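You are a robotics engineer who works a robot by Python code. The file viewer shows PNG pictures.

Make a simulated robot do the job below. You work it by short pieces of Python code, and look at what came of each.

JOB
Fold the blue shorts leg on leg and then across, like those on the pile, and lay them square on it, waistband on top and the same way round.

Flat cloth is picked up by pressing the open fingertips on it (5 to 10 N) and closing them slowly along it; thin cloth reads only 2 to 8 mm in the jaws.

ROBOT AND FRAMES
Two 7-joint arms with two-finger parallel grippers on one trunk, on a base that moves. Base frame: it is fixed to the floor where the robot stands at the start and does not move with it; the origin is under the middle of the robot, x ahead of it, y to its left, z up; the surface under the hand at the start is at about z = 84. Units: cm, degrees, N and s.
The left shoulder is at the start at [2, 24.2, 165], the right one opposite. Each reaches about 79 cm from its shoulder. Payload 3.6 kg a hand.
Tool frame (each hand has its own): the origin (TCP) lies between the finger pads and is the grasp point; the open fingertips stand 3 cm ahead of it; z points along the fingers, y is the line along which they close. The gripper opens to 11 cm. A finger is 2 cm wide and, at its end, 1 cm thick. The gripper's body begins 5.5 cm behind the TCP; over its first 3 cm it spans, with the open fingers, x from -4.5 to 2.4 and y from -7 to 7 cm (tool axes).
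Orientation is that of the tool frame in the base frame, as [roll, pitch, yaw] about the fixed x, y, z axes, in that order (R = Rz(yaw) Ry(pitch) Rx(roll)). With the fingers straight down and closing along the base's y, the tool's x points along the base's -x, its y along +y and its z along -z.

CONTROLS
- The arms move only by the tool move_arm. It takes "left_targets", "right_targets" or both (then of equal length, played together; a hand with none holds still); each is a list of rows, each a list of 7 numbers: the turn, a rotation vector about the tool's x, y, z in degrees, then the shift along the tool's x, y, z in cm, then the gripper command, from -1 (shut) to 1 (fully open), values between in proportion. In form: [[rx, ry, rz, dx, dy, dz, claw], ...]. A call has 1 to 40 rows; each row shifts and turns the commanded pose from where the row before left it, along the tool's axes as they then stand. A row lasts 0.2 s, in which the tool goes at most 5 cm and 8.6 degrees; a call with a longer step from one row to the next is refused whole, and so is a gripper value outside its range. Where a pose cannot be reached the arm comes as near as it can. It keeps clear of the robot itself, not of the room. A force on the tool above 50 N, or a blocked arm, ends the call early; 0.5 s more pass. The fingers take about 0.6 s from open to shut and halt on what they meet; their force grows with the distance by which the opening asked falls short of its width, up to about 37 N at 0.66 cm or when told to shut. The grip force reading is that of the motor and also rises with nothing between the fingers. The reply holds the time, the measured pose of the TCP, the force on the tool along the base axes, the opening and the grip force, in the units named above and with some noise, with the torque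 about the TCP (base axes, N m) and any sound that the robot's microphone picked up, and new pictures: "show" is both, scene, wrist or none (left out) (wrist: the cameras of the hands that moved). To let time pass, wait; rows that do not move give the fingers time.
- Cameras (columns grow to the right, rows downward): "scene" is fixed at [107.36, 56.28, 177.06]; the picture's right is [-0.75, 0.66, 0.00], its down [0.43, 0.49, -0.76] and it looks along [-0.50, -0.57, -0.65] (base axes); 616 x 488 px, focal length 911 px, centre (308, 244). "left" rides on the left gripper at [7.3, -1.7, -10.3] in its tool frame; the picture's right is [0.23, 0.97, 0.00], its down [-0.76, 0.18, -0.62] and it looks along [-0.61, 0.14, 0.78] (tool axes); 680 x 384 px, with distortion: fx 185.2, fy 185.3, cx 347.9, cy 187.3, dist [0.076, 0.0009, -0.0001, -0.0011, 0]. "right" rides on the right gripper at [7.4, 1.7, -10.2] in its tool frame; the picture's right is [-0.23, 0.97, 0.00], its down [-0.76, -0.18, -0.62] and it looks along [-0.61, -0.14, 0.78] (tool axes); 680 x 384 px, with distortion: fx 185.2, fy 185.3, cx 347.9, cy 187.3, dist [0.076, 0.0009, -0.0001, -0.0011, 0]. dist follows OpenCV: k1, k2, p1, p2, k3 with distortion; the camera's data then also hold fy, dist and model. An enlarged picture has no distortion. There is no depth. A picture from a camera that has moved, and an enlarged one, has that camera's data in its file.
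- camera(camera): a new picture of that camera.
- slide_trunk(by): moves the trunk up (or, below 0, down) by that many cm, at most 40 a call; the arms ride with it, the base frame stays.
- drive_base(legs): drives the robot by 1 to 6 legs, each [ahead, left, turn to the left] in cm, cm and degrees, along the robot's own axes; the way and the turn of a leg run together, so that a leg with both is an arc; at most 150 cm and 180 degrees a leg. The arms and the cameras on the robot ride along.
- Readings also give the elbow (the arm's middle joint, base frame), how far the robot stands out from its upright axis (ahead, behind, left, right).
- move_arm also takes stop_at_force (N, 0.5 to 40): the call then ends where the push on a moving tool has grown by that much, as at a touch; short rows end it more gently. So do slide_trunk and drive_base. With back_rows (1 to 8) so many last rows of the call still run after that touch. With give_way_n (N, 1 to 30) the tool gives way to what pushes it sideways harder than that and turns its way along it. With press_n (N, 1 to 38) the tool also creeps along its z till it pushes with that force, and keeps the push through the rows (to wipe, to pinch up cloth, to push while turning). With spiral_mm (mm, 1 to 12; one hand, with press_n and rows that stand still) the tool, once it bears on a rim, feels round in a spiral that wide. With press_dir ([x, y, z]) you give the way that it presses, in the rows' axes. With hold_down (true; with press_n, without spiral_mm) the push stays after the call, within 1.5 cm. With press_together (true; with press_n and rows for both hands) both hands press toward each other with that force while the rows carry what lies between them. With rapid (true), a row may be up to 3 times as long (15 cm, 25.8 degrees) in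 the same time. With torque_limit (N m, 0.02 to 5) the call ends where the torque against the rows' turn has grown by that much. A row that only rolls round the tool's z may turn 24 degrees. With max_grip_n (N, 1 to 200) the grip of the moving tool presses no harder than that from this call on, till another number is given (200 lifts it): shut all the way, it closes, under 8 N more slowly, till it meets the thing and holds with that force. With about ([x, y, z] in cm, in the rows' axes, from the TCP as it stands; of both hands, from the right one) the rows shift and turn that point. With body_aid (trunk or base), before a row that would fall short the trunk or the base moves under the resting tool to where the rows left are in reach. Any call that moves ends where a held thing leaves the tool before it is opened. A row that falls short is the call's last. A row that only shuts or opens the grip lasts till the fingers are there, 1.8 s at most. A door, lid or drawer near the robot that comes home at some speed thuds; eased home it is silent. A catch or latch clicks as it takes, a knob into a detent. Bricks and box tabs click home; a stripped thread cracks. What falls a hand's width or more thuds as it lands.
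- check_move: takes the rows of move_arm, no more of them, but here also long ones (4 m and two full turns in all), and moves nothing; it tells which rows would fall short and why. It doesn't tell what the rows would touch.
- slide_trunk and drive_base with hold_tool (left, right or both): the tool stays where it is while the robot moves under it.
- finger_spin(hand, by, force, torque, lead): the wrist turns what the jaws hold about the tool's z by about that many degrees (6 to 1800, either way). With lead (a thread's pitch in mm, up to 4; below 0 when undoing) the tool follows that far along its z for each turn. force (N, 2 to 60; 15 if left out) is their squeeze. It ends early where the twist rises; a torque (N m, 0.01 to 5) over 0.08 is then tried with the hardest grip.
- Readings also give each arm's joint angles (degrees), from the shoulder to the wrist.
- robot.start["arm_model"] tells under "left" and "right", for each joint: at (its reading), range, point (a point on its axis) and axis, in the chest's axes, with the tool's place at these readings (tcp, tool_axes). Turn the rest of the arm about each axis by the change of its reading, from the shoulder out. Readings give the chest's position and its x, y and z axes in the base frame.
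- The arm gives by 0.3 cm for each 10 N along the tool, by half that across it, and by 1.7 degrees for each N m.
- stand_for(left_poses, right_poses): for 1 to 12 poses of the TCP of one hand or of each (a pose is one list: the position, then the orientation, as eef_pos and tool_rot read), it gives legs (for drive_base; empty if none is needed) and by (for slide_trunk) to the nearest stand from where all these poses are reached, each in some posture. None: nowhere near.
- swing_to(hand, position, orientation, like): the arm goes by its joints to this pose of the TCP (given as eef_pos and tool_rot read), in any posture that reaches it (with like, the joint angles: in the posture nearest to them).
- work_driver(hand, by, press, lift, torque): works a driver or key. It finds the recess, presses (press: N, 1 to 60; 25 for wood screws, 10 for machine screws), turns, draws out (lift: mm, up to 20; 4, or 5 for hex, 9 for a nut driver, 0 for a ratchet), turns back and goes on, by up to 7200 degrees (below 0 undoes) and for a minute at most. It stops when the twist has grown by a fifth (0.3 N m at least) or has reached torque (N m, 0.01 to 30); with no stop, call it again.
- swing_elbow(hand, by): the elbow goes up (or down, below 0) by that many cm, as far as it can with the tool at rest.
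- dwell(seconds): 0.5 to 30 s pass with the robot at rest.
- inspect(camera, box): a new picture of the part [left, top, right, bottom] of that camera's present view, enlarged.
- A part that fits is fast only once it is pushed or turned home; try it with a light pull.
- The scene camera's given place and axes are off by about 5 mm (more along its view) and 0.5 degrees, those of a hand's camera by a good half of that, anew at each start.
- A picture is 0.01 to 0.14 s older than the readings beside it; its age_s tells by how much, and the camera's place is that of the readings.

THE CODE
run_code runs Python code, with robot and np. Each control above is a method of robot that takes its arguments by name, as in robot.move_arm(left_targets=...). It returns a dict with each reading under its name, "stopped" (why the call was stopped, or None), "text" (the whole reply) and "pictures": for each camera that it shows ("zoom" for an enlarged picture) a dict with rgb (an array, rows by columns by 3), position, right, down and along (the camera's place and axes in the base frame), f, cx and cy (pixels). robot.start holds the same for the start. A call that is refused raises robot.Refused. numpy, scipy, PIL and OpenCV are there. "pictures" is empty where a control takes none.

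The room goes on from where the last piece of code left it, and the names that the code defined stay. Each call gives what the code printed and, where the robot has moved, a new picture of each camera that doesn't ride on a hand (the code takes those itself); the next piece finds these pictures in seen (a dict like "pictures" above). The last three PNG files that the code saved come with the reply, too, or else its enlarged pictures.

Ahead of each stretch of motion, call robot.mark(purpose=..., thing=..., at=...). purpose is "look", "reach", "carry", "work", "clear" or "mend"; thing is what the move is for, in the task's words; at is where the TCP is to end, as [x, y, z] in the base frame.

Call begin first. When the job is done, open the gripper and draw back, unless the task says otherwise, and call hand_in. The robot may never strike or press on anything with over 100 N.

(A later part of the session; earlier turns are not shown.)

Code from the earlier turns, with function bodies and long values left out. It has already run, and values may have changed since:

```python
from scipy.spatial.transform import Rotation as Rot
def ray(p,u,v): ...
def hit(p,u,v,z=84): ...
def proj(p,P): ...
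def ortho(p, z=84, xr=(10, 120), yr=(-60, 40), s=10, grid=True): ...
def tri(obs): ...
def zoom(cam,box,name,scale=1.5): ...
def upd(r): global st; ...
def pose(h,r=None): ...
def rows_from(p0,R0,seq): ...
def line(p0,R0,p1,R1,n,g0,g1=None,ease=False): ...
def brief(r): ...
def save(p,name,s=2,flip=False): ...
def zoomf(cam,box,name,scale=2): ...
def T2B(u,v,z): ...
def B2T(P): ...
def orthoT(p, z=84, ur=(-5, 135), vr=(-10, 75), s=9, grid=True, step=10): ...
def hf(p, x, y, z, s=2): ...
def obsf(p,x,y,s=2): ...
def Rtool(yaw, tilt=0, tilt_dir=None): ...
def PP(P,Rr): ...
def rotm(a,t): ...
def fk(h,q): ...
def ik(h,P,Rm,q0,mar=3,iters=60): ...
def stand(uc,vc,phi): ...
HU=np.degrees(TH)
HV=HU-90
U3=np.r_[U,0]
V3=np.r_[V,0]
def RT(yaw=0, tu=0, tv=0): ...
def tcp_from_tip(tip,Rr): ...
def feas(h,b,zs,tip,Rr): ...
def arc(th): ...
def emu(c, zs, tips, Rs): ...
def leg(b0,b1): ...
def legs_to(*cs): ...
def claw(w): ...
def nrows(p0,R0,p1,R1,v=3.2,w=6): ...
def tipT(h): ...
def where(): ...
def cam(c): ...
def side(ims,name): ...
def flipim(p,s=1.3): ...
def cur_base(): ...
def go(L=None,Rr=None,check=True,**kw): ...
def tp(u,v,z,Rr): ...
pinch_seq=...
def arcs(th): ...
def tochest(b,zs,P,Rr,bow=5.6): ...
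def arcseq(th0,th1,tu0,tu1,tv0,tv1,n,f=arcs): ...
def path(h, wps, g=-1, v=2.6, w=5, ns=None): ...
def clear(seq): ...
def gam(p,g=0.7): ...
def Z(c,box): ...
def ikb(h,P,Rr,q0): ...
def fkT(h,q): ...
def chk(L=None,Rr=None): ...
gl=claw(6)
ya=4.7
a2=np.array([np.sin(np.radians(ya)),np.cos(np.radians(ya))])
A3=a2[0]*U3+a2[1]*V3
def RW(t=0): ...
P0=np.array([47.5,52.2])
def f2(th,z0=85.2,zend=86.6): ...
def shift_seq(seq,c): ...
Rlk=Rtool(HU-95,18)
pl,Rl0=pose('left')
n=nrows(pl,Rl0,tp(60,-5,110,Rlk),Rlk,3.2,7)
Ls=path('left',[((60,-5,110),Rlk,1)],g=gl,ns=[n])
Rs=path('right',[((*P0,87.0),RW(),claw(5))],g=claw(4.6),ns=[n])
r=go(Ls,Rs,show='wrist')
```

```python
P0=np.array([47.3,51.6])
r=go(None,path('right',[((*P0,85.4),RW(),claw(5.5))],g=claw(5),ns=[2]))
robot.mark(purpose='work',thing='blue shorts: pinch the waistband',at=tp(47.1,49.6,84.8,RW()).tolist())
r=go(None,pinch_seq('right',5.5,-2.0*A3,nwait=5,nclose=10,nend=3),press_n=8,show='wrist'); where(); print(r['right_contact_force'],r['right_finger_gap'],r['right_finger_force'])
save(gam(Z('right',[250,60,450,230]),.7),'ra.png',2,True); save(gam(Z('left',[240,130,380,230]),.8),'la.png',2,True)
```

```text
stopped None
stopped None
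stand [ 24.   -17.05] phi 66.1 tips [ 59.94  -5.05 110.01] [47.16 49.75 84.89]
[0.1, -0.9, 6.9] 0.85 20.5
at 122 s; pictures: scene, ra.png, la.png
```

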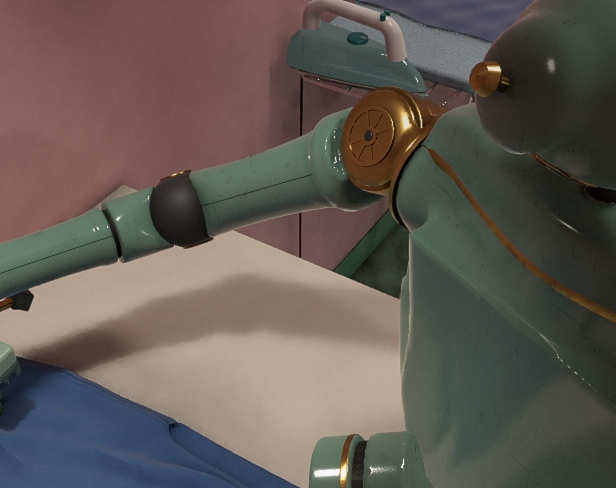

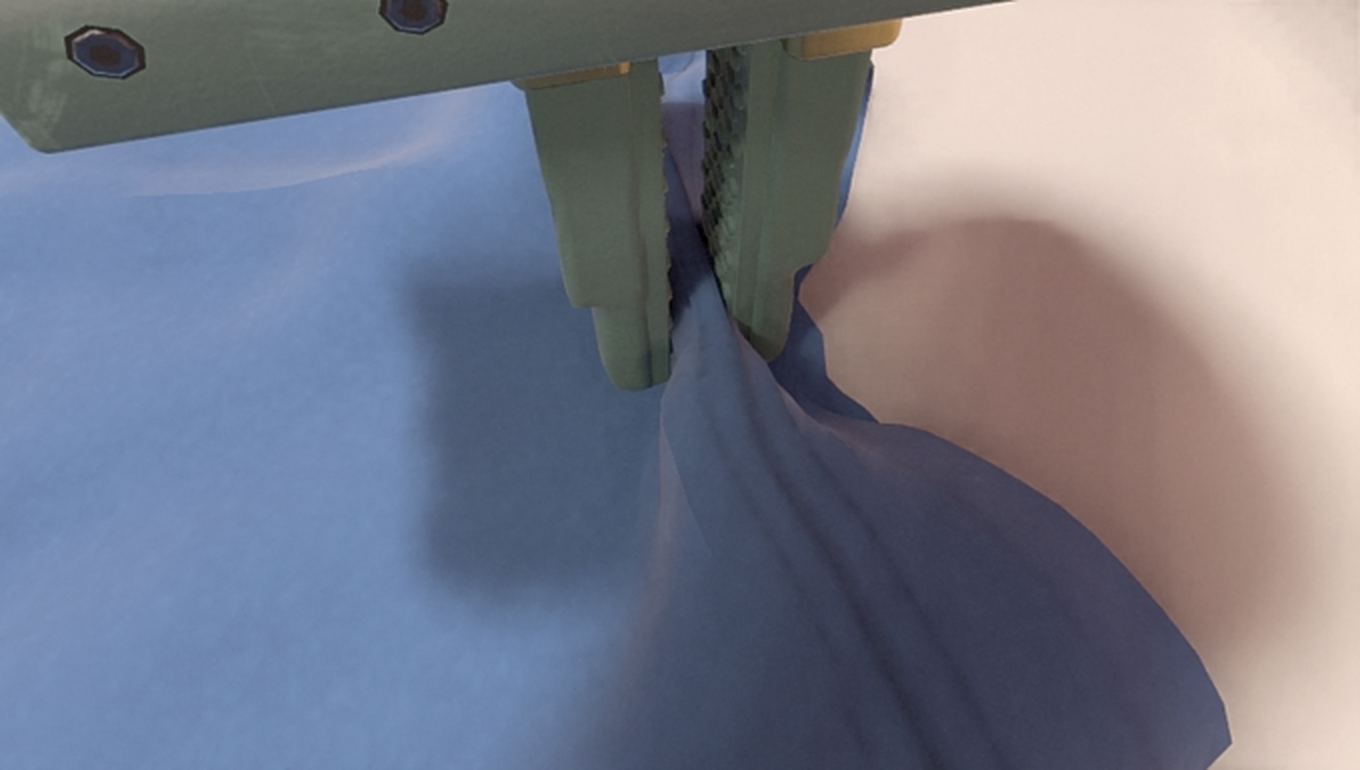

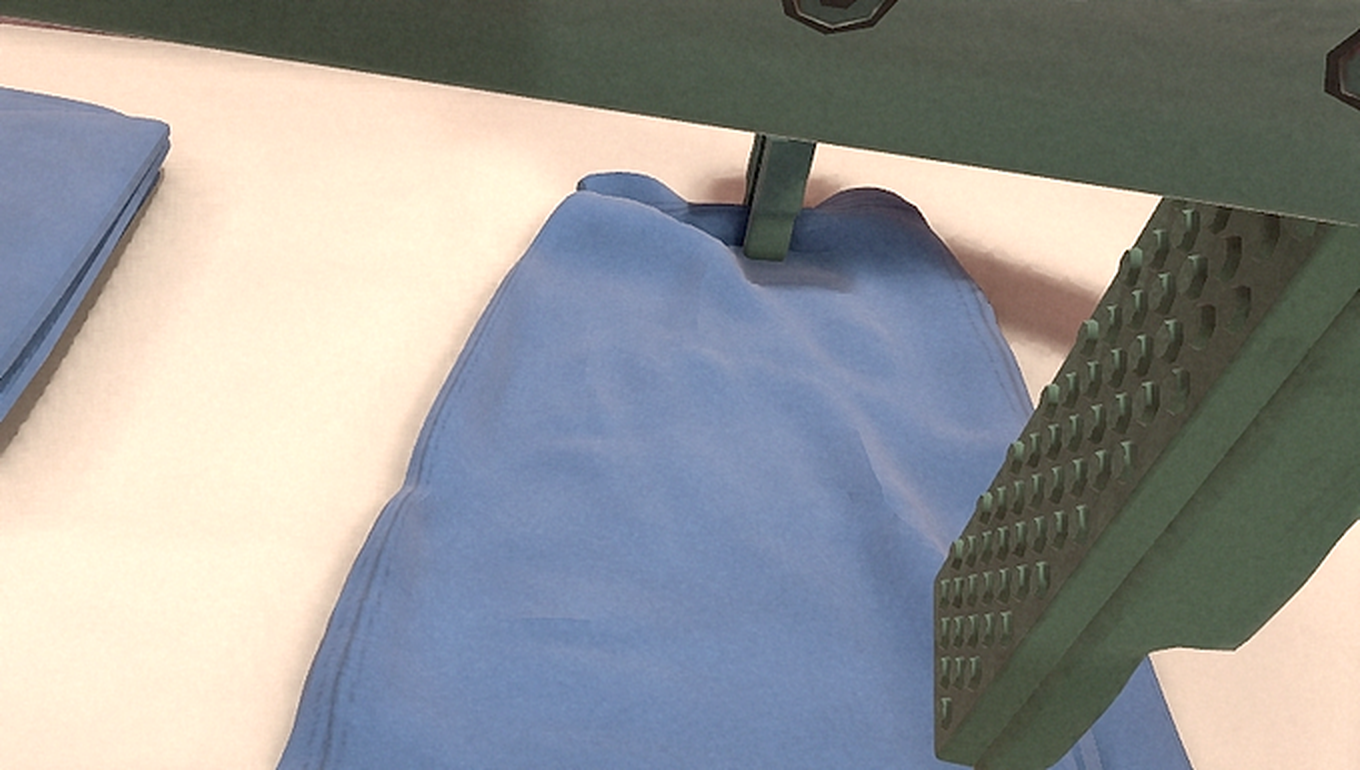

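```python
PC=tipT('right')[:2]-16.75*a2
def f2(th,z0=85.0,zend=87.5):
    t=np.radians(th); p=PC+16.75*np.cos(t)*a2; return (p[0],p[1],z0+(zend-z0)*th/180+13.0*np.sin(t))
TE=55
Rs=path('right',[(f2(th),RW(TE*th/180)) for th in range(6,79,6)],g=-1,ns=[1]*13)
robot.mark(purpose='work',thing='blue shorts: fold across',at=Rs[-1][0].tolist())
r=go(None,Rs,show='wrist')
if r:
    brief(r); where(); save(gam(r['pictures']['right'],.7),'ra.png',2,True); save(gam(Z('left',[210,80,400,230]),.8),'la.png',2,True)
```

```text
stopped None
t 124.6 stopped None
left [85.44, 30.33, 112.85] [-179.9, 17.9, 101.4] F [-1.5, 0.6, -0.1] gap 10.99 gf 0.1 elb [86.01, 63.59, 122.09] q [87.8, 30.2, -69.4, 123.0, 123.1, -110.6, 55.9]
right [83.46, -13.24, 101.25] [-156.6, 0.1, -158.7] F [0.5, -0.5, -0.2] gap 0.81 gf 18.7 elb [57.12, -22.39, 113.9] q [41.6, 64.3, -38.7, 123.5, 101.7, -137.6, 65.1]
base [48.09, 30.87, -7.3] chest [51.22, 30.31, 125.02] [0.9868, -0.1298, -0.097] [-36.4, 39.9] [45.0, 32.0, 44.0, 59.0]
stand [ 24.   -16.99] phi 66.1 tips [ 59.97  -5.   110.  ] [45.96 36.51 98.5 ]
at 125 s; pictures: scene, ra.png, la.png
```

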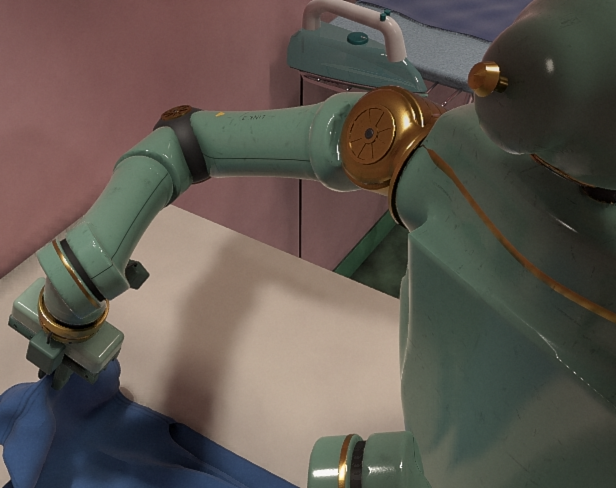

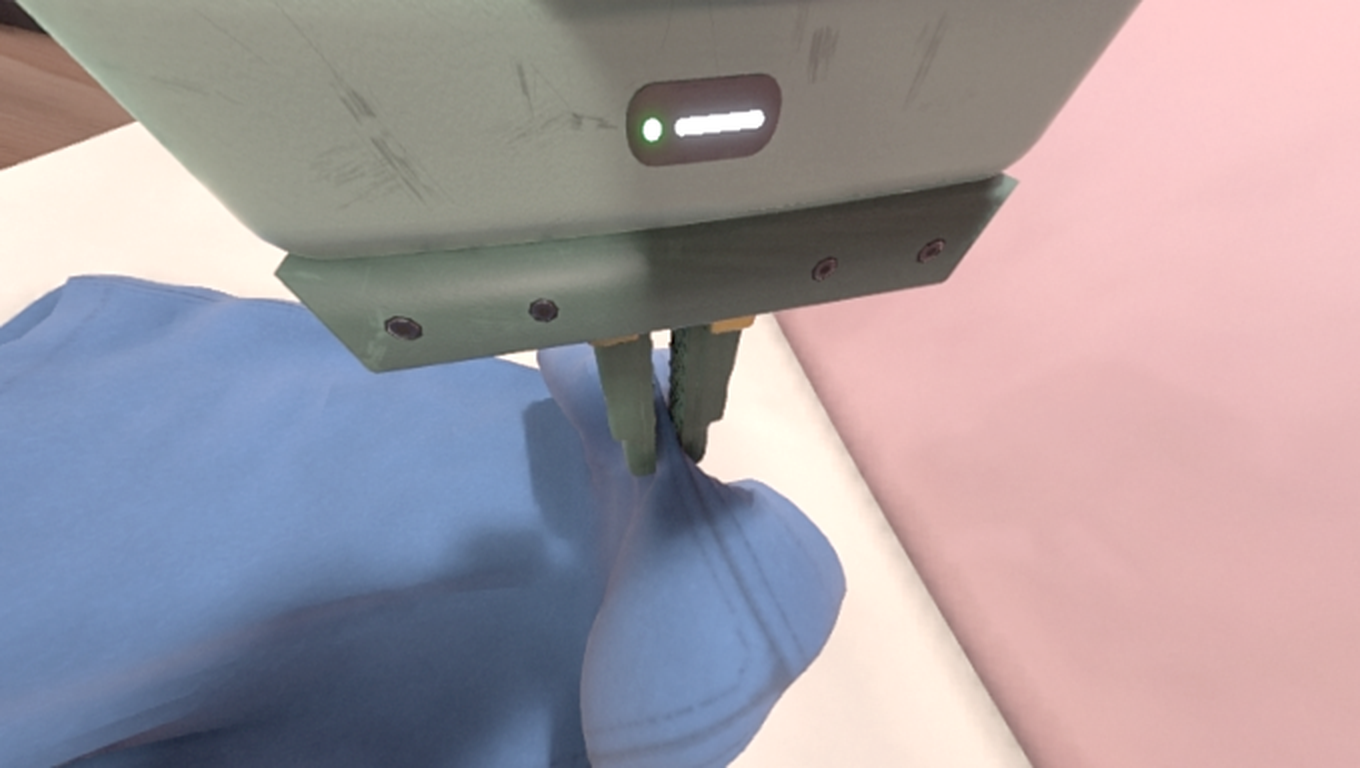

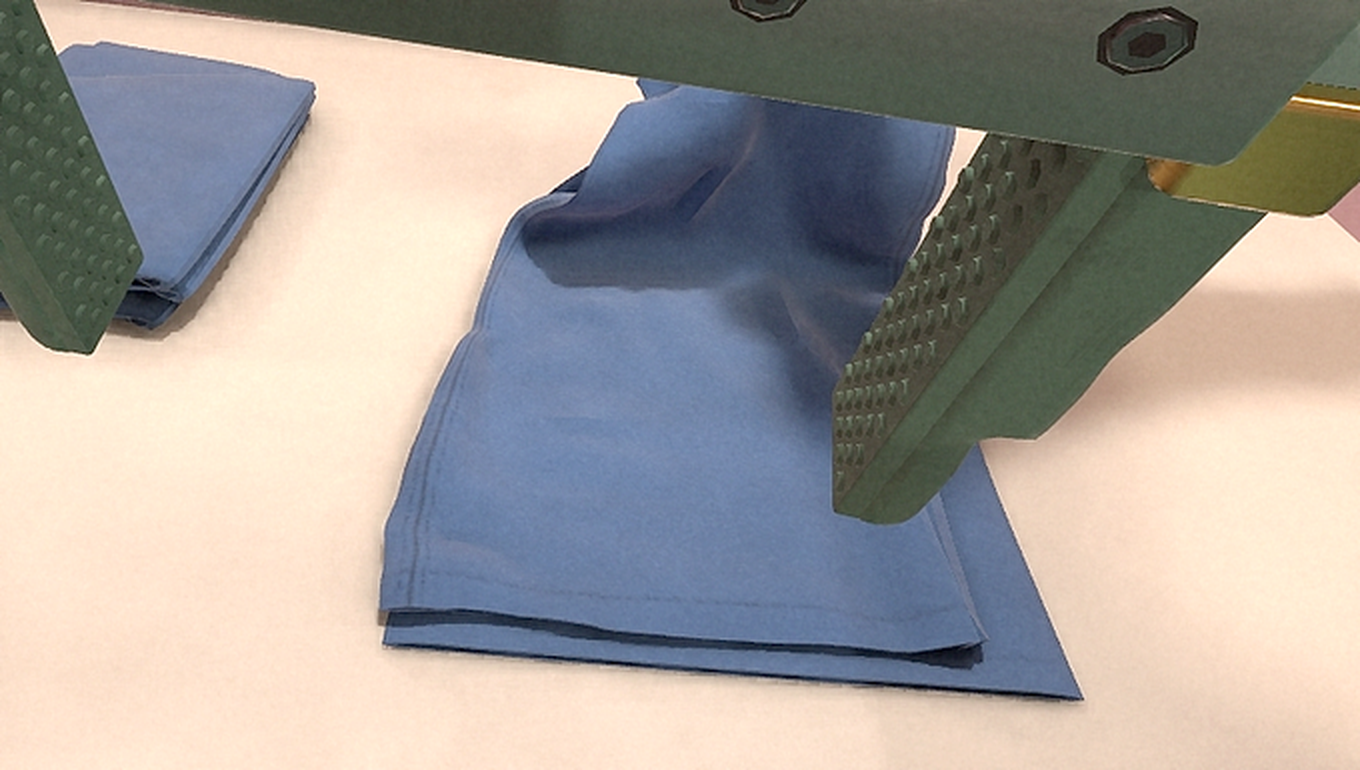

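```python
Rs=path('right',[(f2(th),RW(TE*th/180)) for th in range(84,169,6)],g=-1,ns=[1]*15); print(clear(Rs))
robot.mark(purpose='work',thing='blue shorts: fold across',at=Rs[-1][0].tolist())
r=go(None,Rs,show='wrist')
if r:
    brief(r); where(); Rd=r['pictures']['right']; save(gam(Rd,.7),'ra.png',2,True); zl=Z('left',[180,60,400,230]); save(gam(zl,.8),'la.png',2,True)
    side([orthoT(gam(p,.8),z=85,ur=(28,74),vr=(0,45),s=14,step=5) for p in (zl,Rd,cam('scene'))],'oa.png')
```

```text
89.9
stopped None
t 128.4 stopped None
left [85.44, 30.35, 112.85] [-179.9, 17.9, 101.4] F [-1.3, 0.5, 0.3] gap 10.99 gf 0.1 elb [86.01, 63.59, 122.09] q [87.8, 30.2, -69.4, 123.0, 123.1, -110.6, 55.9]
right [76.07, 6.38, 91.84] [-128.6, -0.2, -159.1] F [0.1, -1.0, 1.4] gap 0.81 gf 18.0 elb [79.9, -2.0, 119.91] q [90.0, 11.5, -133.2, 125.2, 118.2, -142.7, 152.4]
base [48.09, 30.87, -7.3] chest [51.21, 30.33, 125.02] [0.9868, -0.1298, -0.0969] [-36.4, 39.9] [45.0, 32.0, 44.0, 36.0]
stand [ 24. -17.] phi 66.1 tips [ 59.97  -5.02 110.  ] [44.48 16.75 89.97]
at 129 s; pictures: scene, ra.png, la.png, oa.png
```

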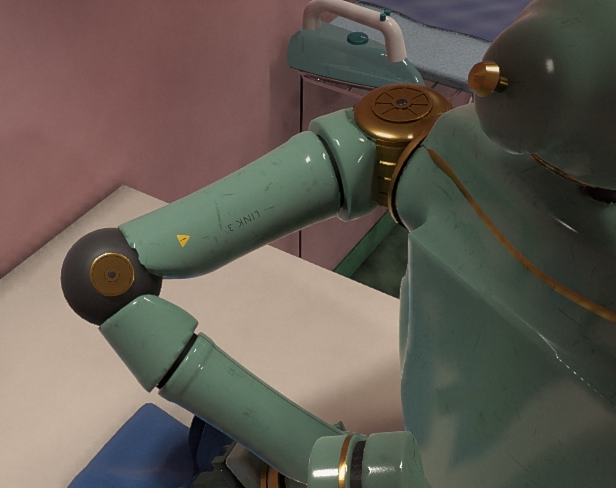

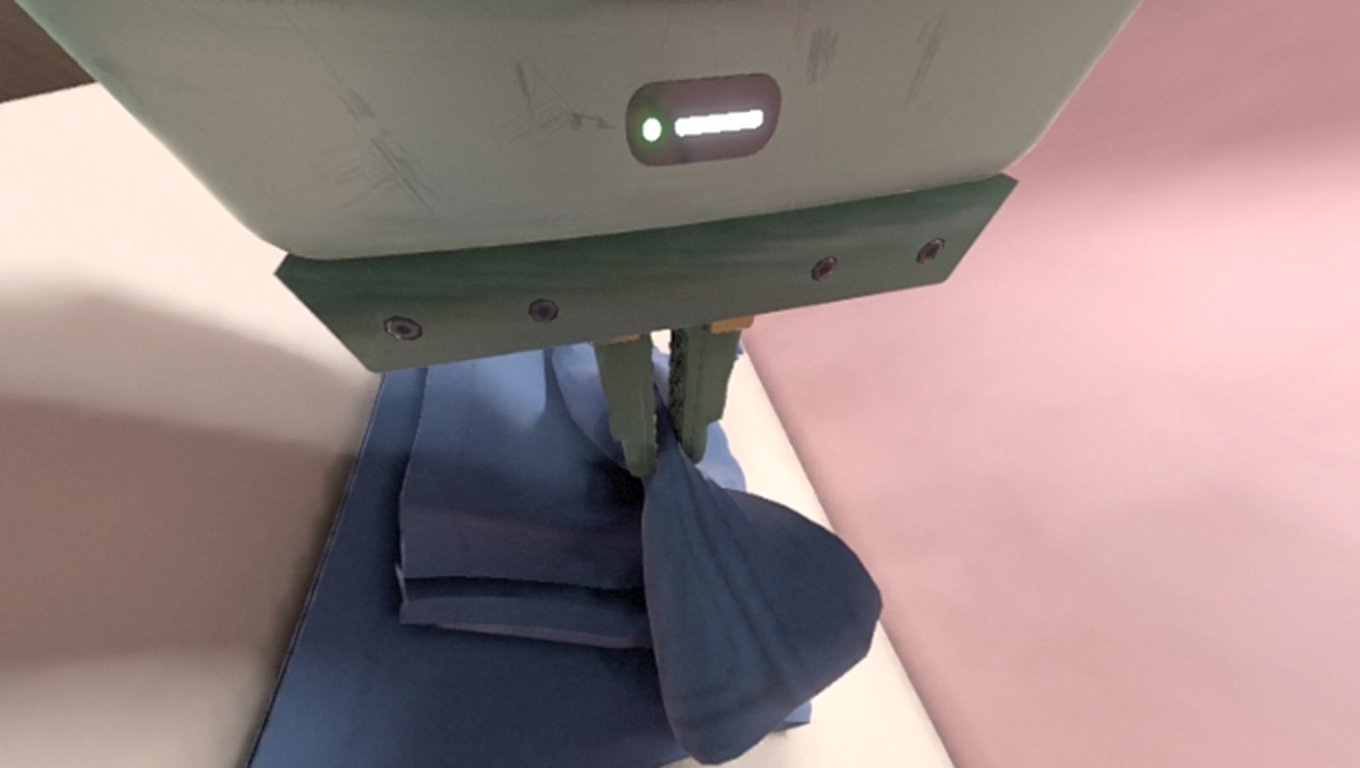

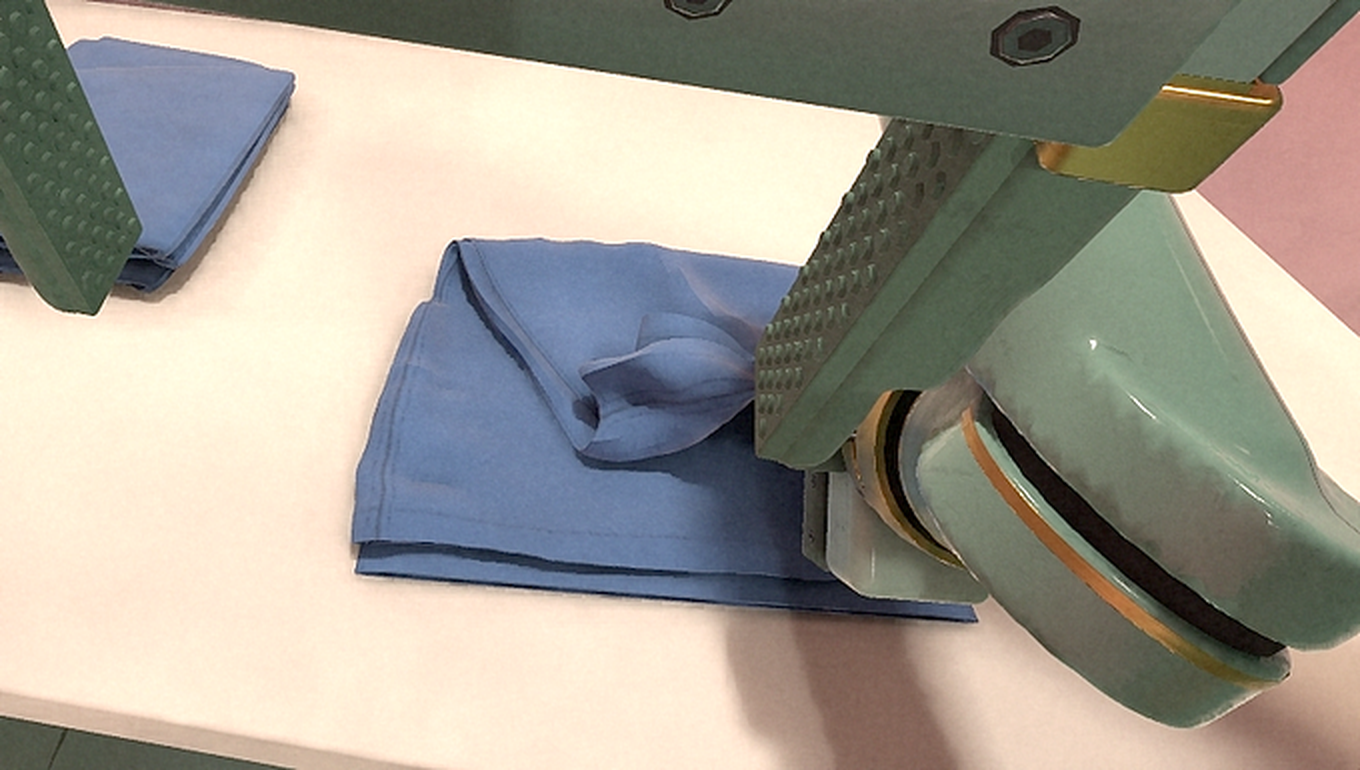

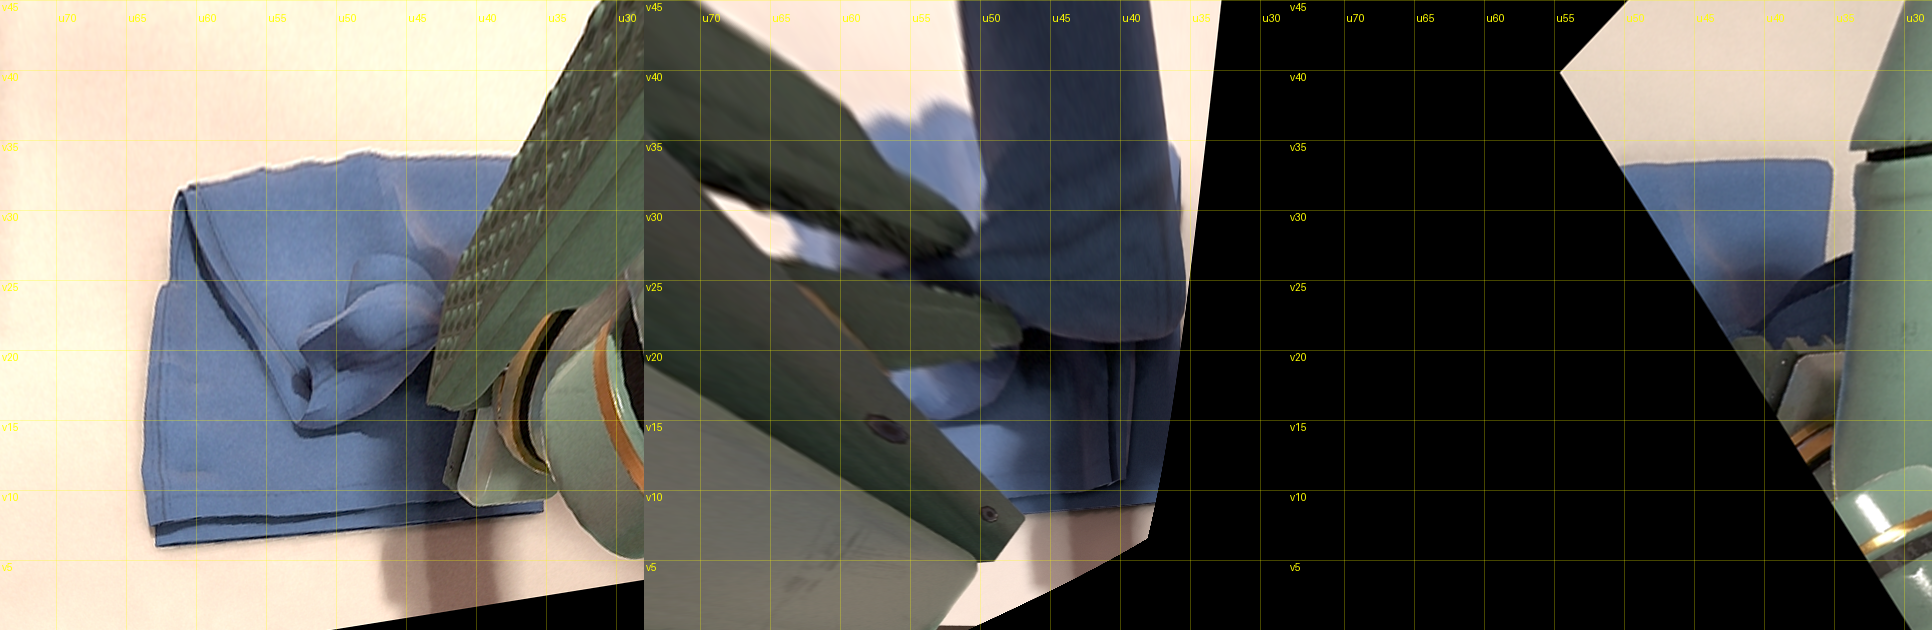

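```python
e=np.array(f2(180)); Re=RW(56)
def sp(ds,z,base=e): return (base[0]+ds*a2[0],base[1]+ds*a2[1],z)
Rs=path('right',[(sp(-0.6,88.0),Re,-1),(sp(-1.2,88.6),Re,claw(4.5)),(sp(-6,90.5),RW(42),claw(6)),(sp(-7.5,93.5),RW(25),claw(7))],g=-1,ns=[3,6,5,3]); print(clear(Rs),e)
robot.mark(purpose='work',thing='blue shorts: lay the waistband down and let go',at=Rs[-1][0].tolist())
r=go(None,Rs,show='wrist')
if r:
    brief(r); where(); Rd=r['pictures']['right']; save(gam(Rd,.7),'ra.png',2,True); zl=Z('left',[180,60,400,230]); save(gam(zl,.8),'la.png',2,True)
    side([orthoT(gam(p,.8),z=85.5,ur=(28,74),vr=(0,45),s=14,step=5) for p in (zl,Rd,cam('scene'))],'oa.png')
```

```text
86.9 [44.42 16.36 87.5 ]
NOT MOVED: right hand would fall short: row 13, 14 (row 13: the arm would meet the robot's body; short by 1.0 cm and 3.0 degrees; another posture of the arm reaches the last pose; with body_aid the robot looks for a place from which the rows are in reach)
at 129 s; pictures: scene
```

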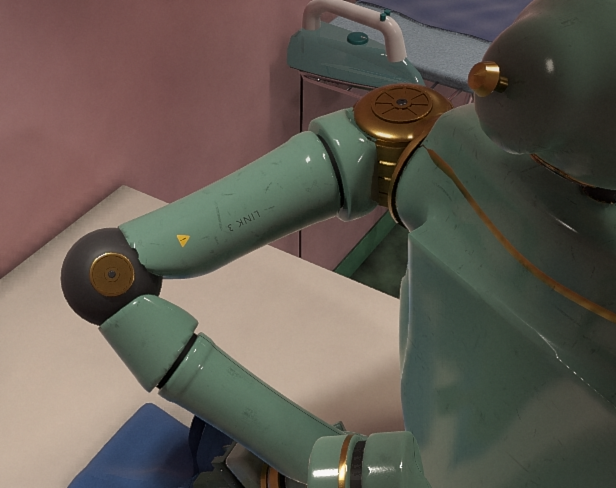

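```python
Re=RW(53)
Rs=path('right',[(sp(-0.6,88.0),Re,-1),(sp(-1.2,88.6),Re,claw(4.5)),(sp(-5.5,90.5),RW(30),claw(6)),(sp(-6.5,94.5),RW(12),claw(7))],g=-1,ns=[3,6,6,3]); print(clear(Rs),e)
robot.mark(purpose='work',thing='blue shorts: lay the waistband down and let go',at=Rs[-1][0].tolist())
r=go(None,Rs,show='wrist')
if r:
    brief(r); where(); Rd=r['pictures']['right']; save(gam(Rd,.7),'ra.png',2,True); zl=Z('left',[180,60,400,230]); save(gam(zl,.8),'la.png',2,True)
    side([orthoT(gam(p,.8),z=85.5,ur=(28,74),vr=(0,45),s=14,step=5) for p in (zl,Rd,cam('scene'))],'oa.png')
```

```text
87.5 [44.42 16.36 87.5 ]
stopped None
t 133.3 stopped None
left [85.44, 30.35, 112.85] [-179.9, 17.9, 101.4] F [-1.5, 0.5, 0.2] gap 10.99 gf 0.0 elb [86.01, 63.59, 122.09] q [87.7, 30.2, -69.4, 123.0, 122.9, -110.6, 55.8]
right [74.09, 11.27, 97.35] [-167.7, 0.3, -158.5] F [0.1, -0.4, -0.1] gap 6.99 gf 0.0 elb [73.43, -13.8, 118.81] q [83.4, 37.4, -100.7, 140.7, 108.3, -121.5, 117.5]
base [48.09, 30.87, -7.3] chest [51.19, 30.34, 125.1] [0.9869, -0.1298, -0.0964] [-36.4, 39.9] [45.0, 32.0, 44.0, 47.0]
stand [ 24.   -17.01] phi 66.1 tips [ 59.97  -5.02 110.  ] [43.86  9.8  94.42]
at 133 s; pictures: scene, ra.png, la.png, oa.png
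```

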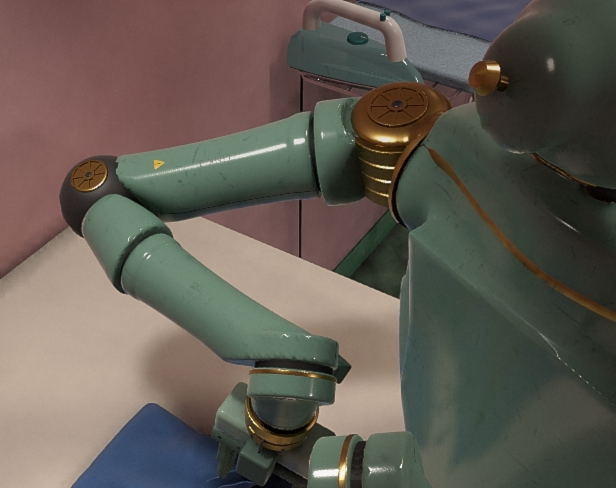

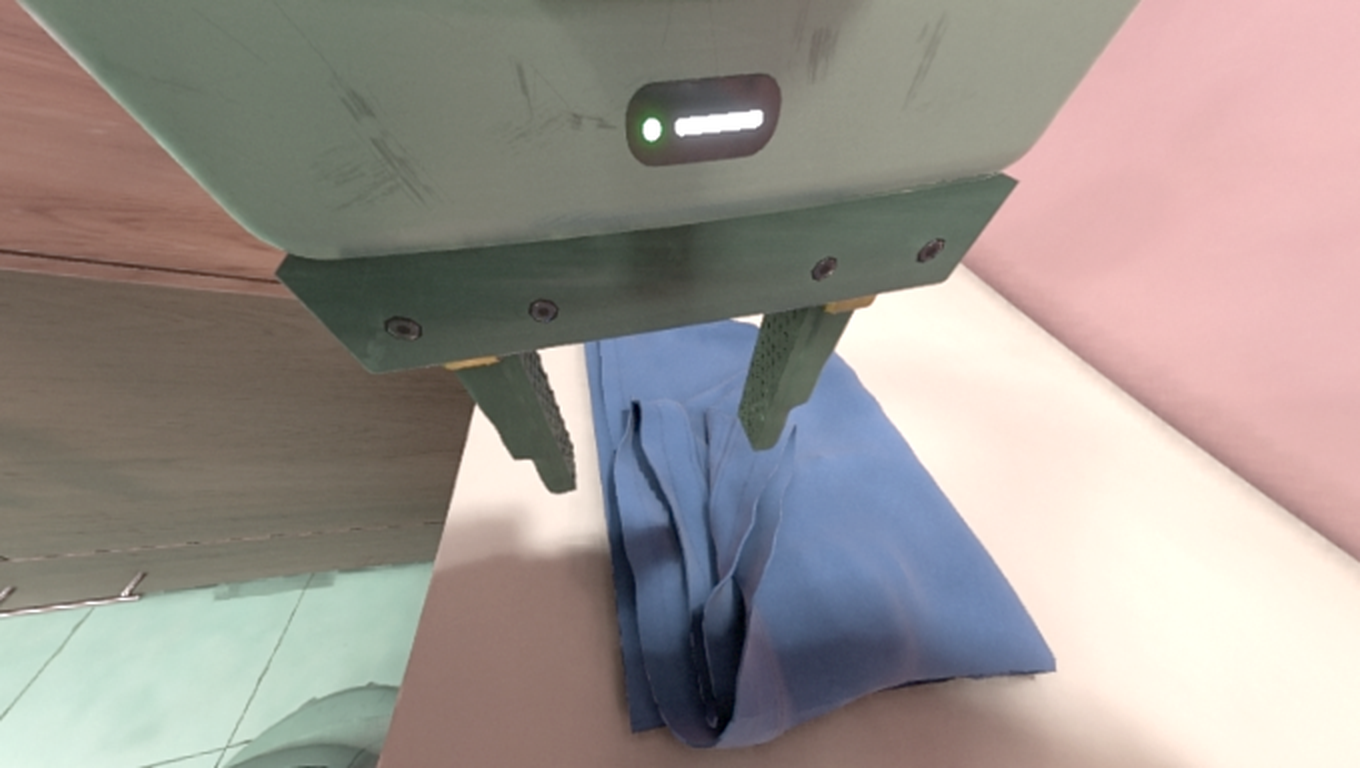

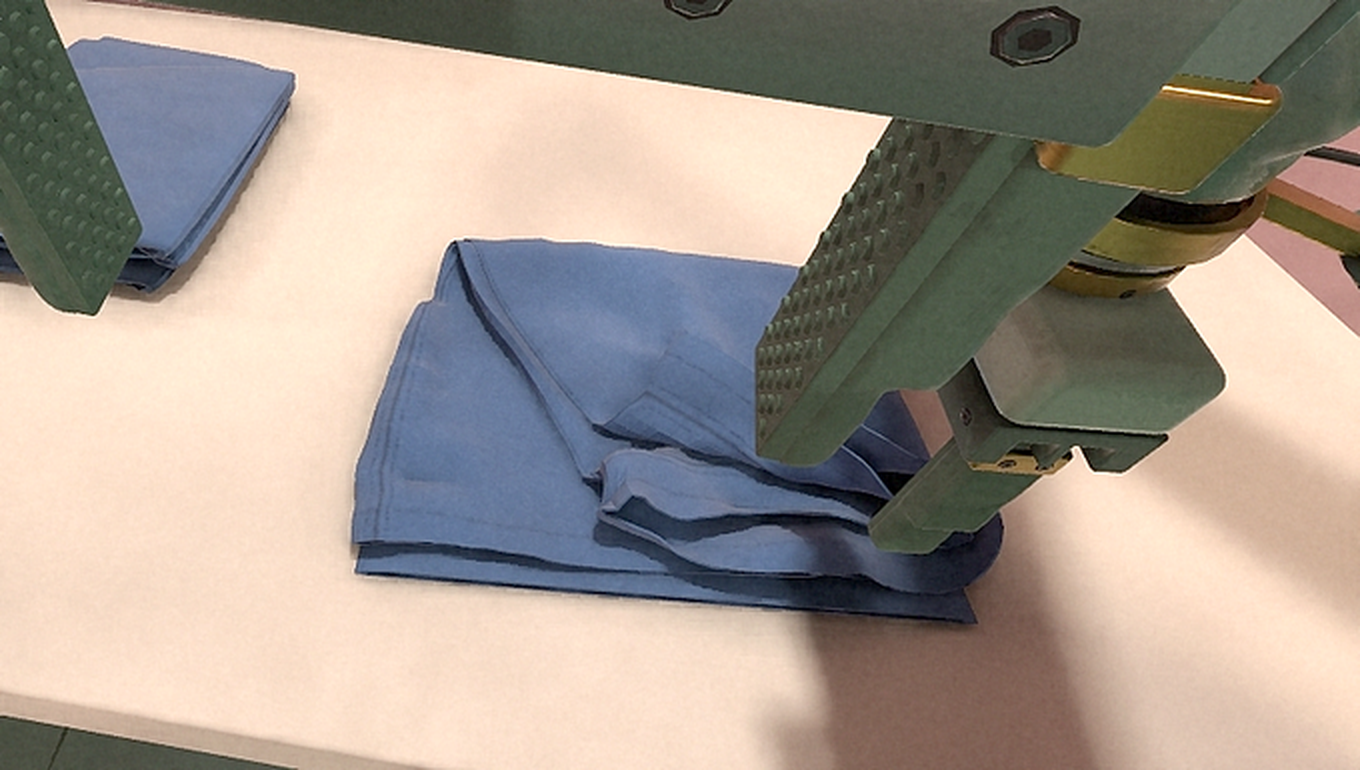

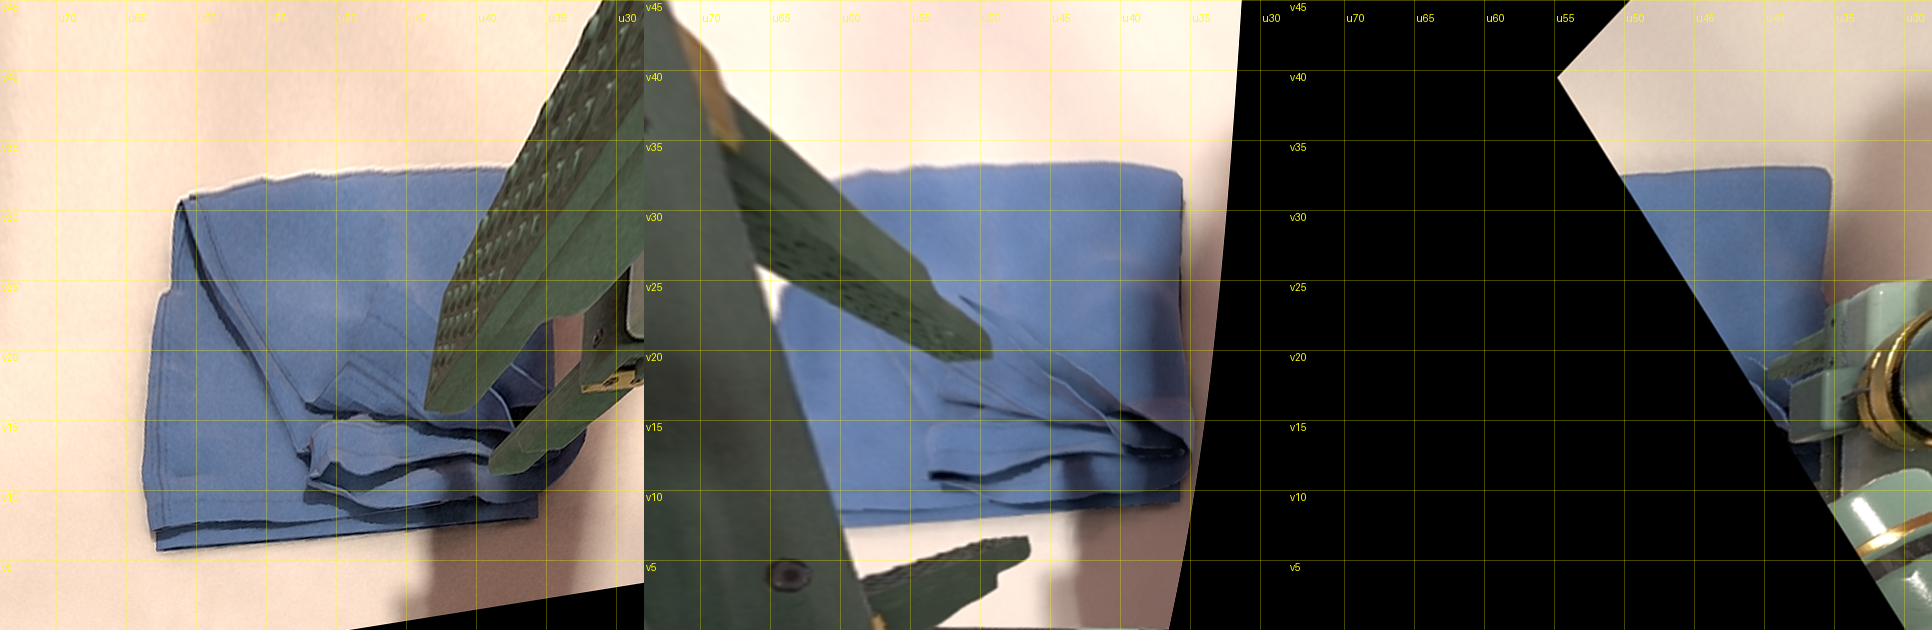

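```python
P,e_=tri([obsf(zl,680,332),obsf(Rd,796,426)]); print('flap corner',B2T(P),e_)
P,e_=tri([obsf(zl,648,392),obsf(Rd,745,410)]); print('flap seam end',B2T(P),e_)
P,e_=tri([obsf(zl,975,622),obsf(Rd,632,731)]); print('hem corner',B2T(P),e_)
zr=Z('right',[240,0,400,200]); save(gam(zr,.7),'ra.png',2.5,True)
```

```text
flap corner [48.29 20.03 89.74] [0.21, 0.21]
flap seam end [50.07 17.08 88.59] [0.7, 0.7]
hem corner [35.59  8.91 84.93] [0.43, 0.43]
at 133 s; pictures: ra.png
```

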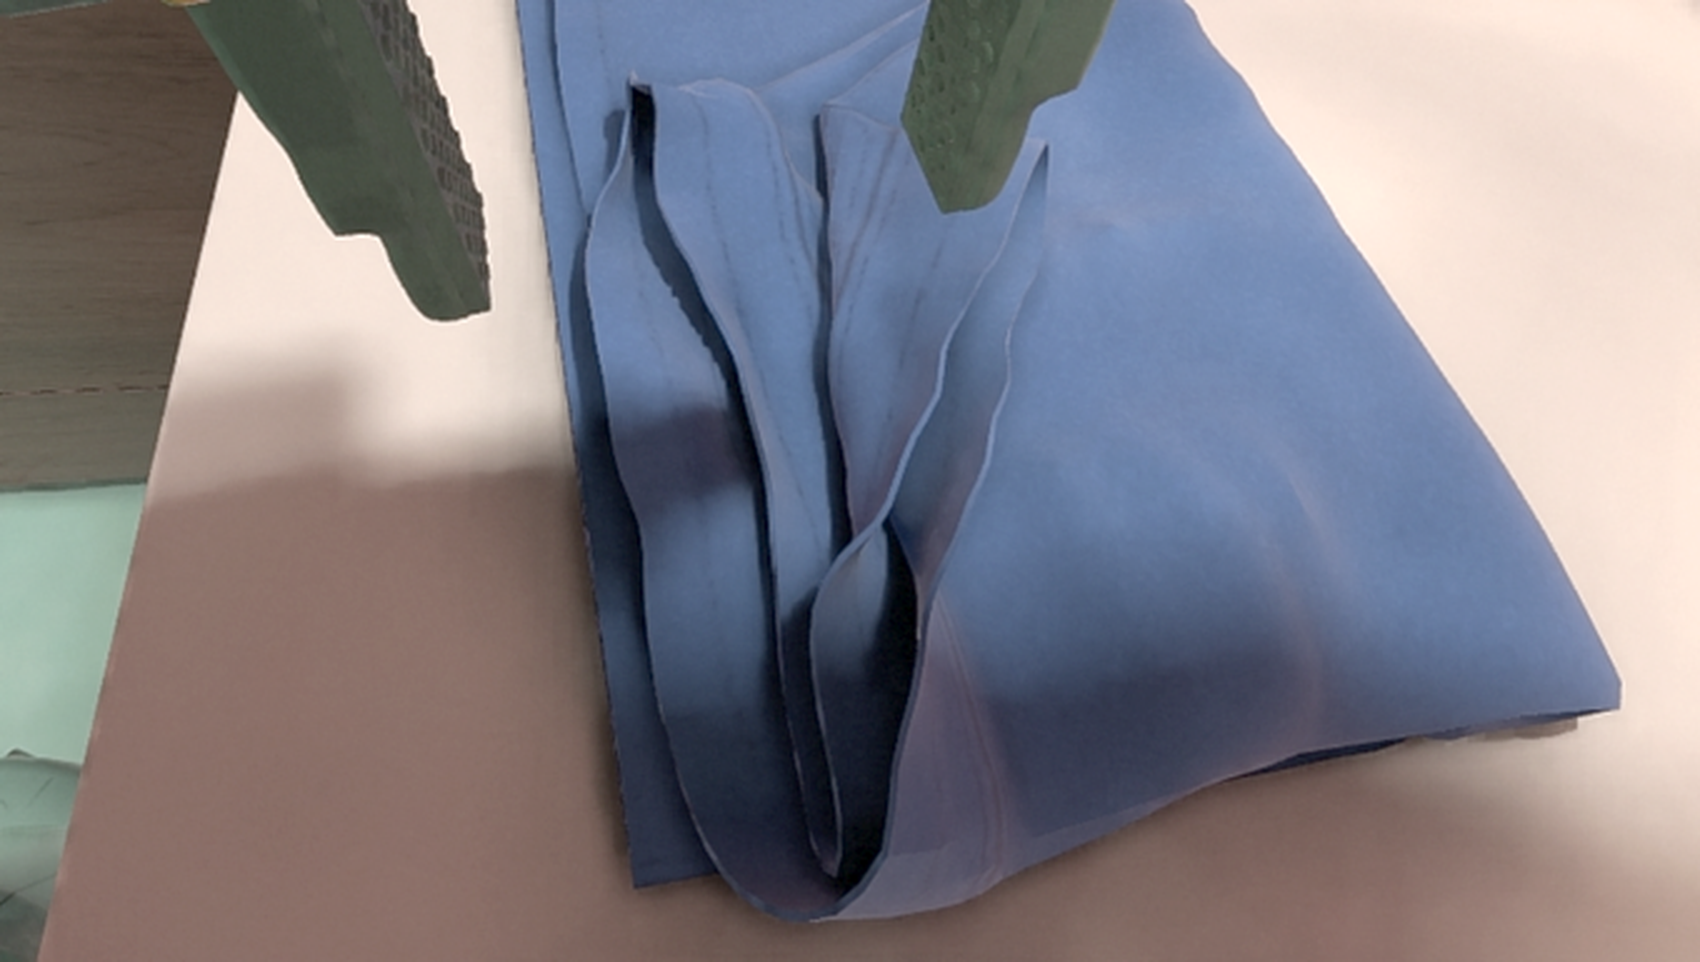

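```python
Rs=path('right',[((45.3,22,94),RW(5),claw(1.5)),((45.7,25,91.5),RW(5),claw(0.6)),((45.6,24,87.4),RW(5)),((44.4,8.5,87.2),RW(12)),((44.4,8,90),RW(10)),((46,15,96),RW(3),claw(5))],g=claw(7),ns=[5,2,2,10,2,4])
robot.mark(purpose='mend',thing='blue shorts: waistband turned back',at=Rs[18][0].tolist())
r=go(None,Rs,show='wrist')
if r:
    brief(r); where(); Rd=r['pictures']['right']; save(gam(Rd,.7),'ra.png',2,True); zl=Z('left',[180,60,400,230]); save(gam(zl,.8),'la.png',2,True)
    side([orthoT(gam(p,.8),z=85.5,ur=(28,74),vr=(0,45),s=14,step=5) for p in (zl,Rd,cam('scene'))],'oa.png')
```

```text
stopped None
t 138.8 stopped None
left [85.44, 30.36, 112.84] [-179.8, 18.0, 101.4] F [-1.4, 0.5, -0.2] gap 10.99 gf 0.1 elb [86.01, 63.59, 122.09] q [87.8, 30.2, -69.4, 123.0, 123.1, -110.6, 55.9]
right [77.83, 6.36, 98.94] [-177.2, -0.1, -158.9] F [0.2, -0.3, -0.2] gap 5.0 gf 0.0 elb [66.71, -19.69, 118.69] q [78.1, 53.6, -86.4, 135.2, 110.5, -112.6, 89.5]
base [48.09, 30.87, -7.3] chest [51.24, 30.36, 125.01] [0.9868, -0.1297, -0.0971] [-36.4, 39.9] [45.0, 32.0, 44.0, 54.0]
stand [ 24.03 -17.03] phi 66.1 tips [ 59.97  -5.02 109.99] [45.99 15.08 95.94]
at 139 s; pictures: scene, ra.png, la.png, oa.png
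```

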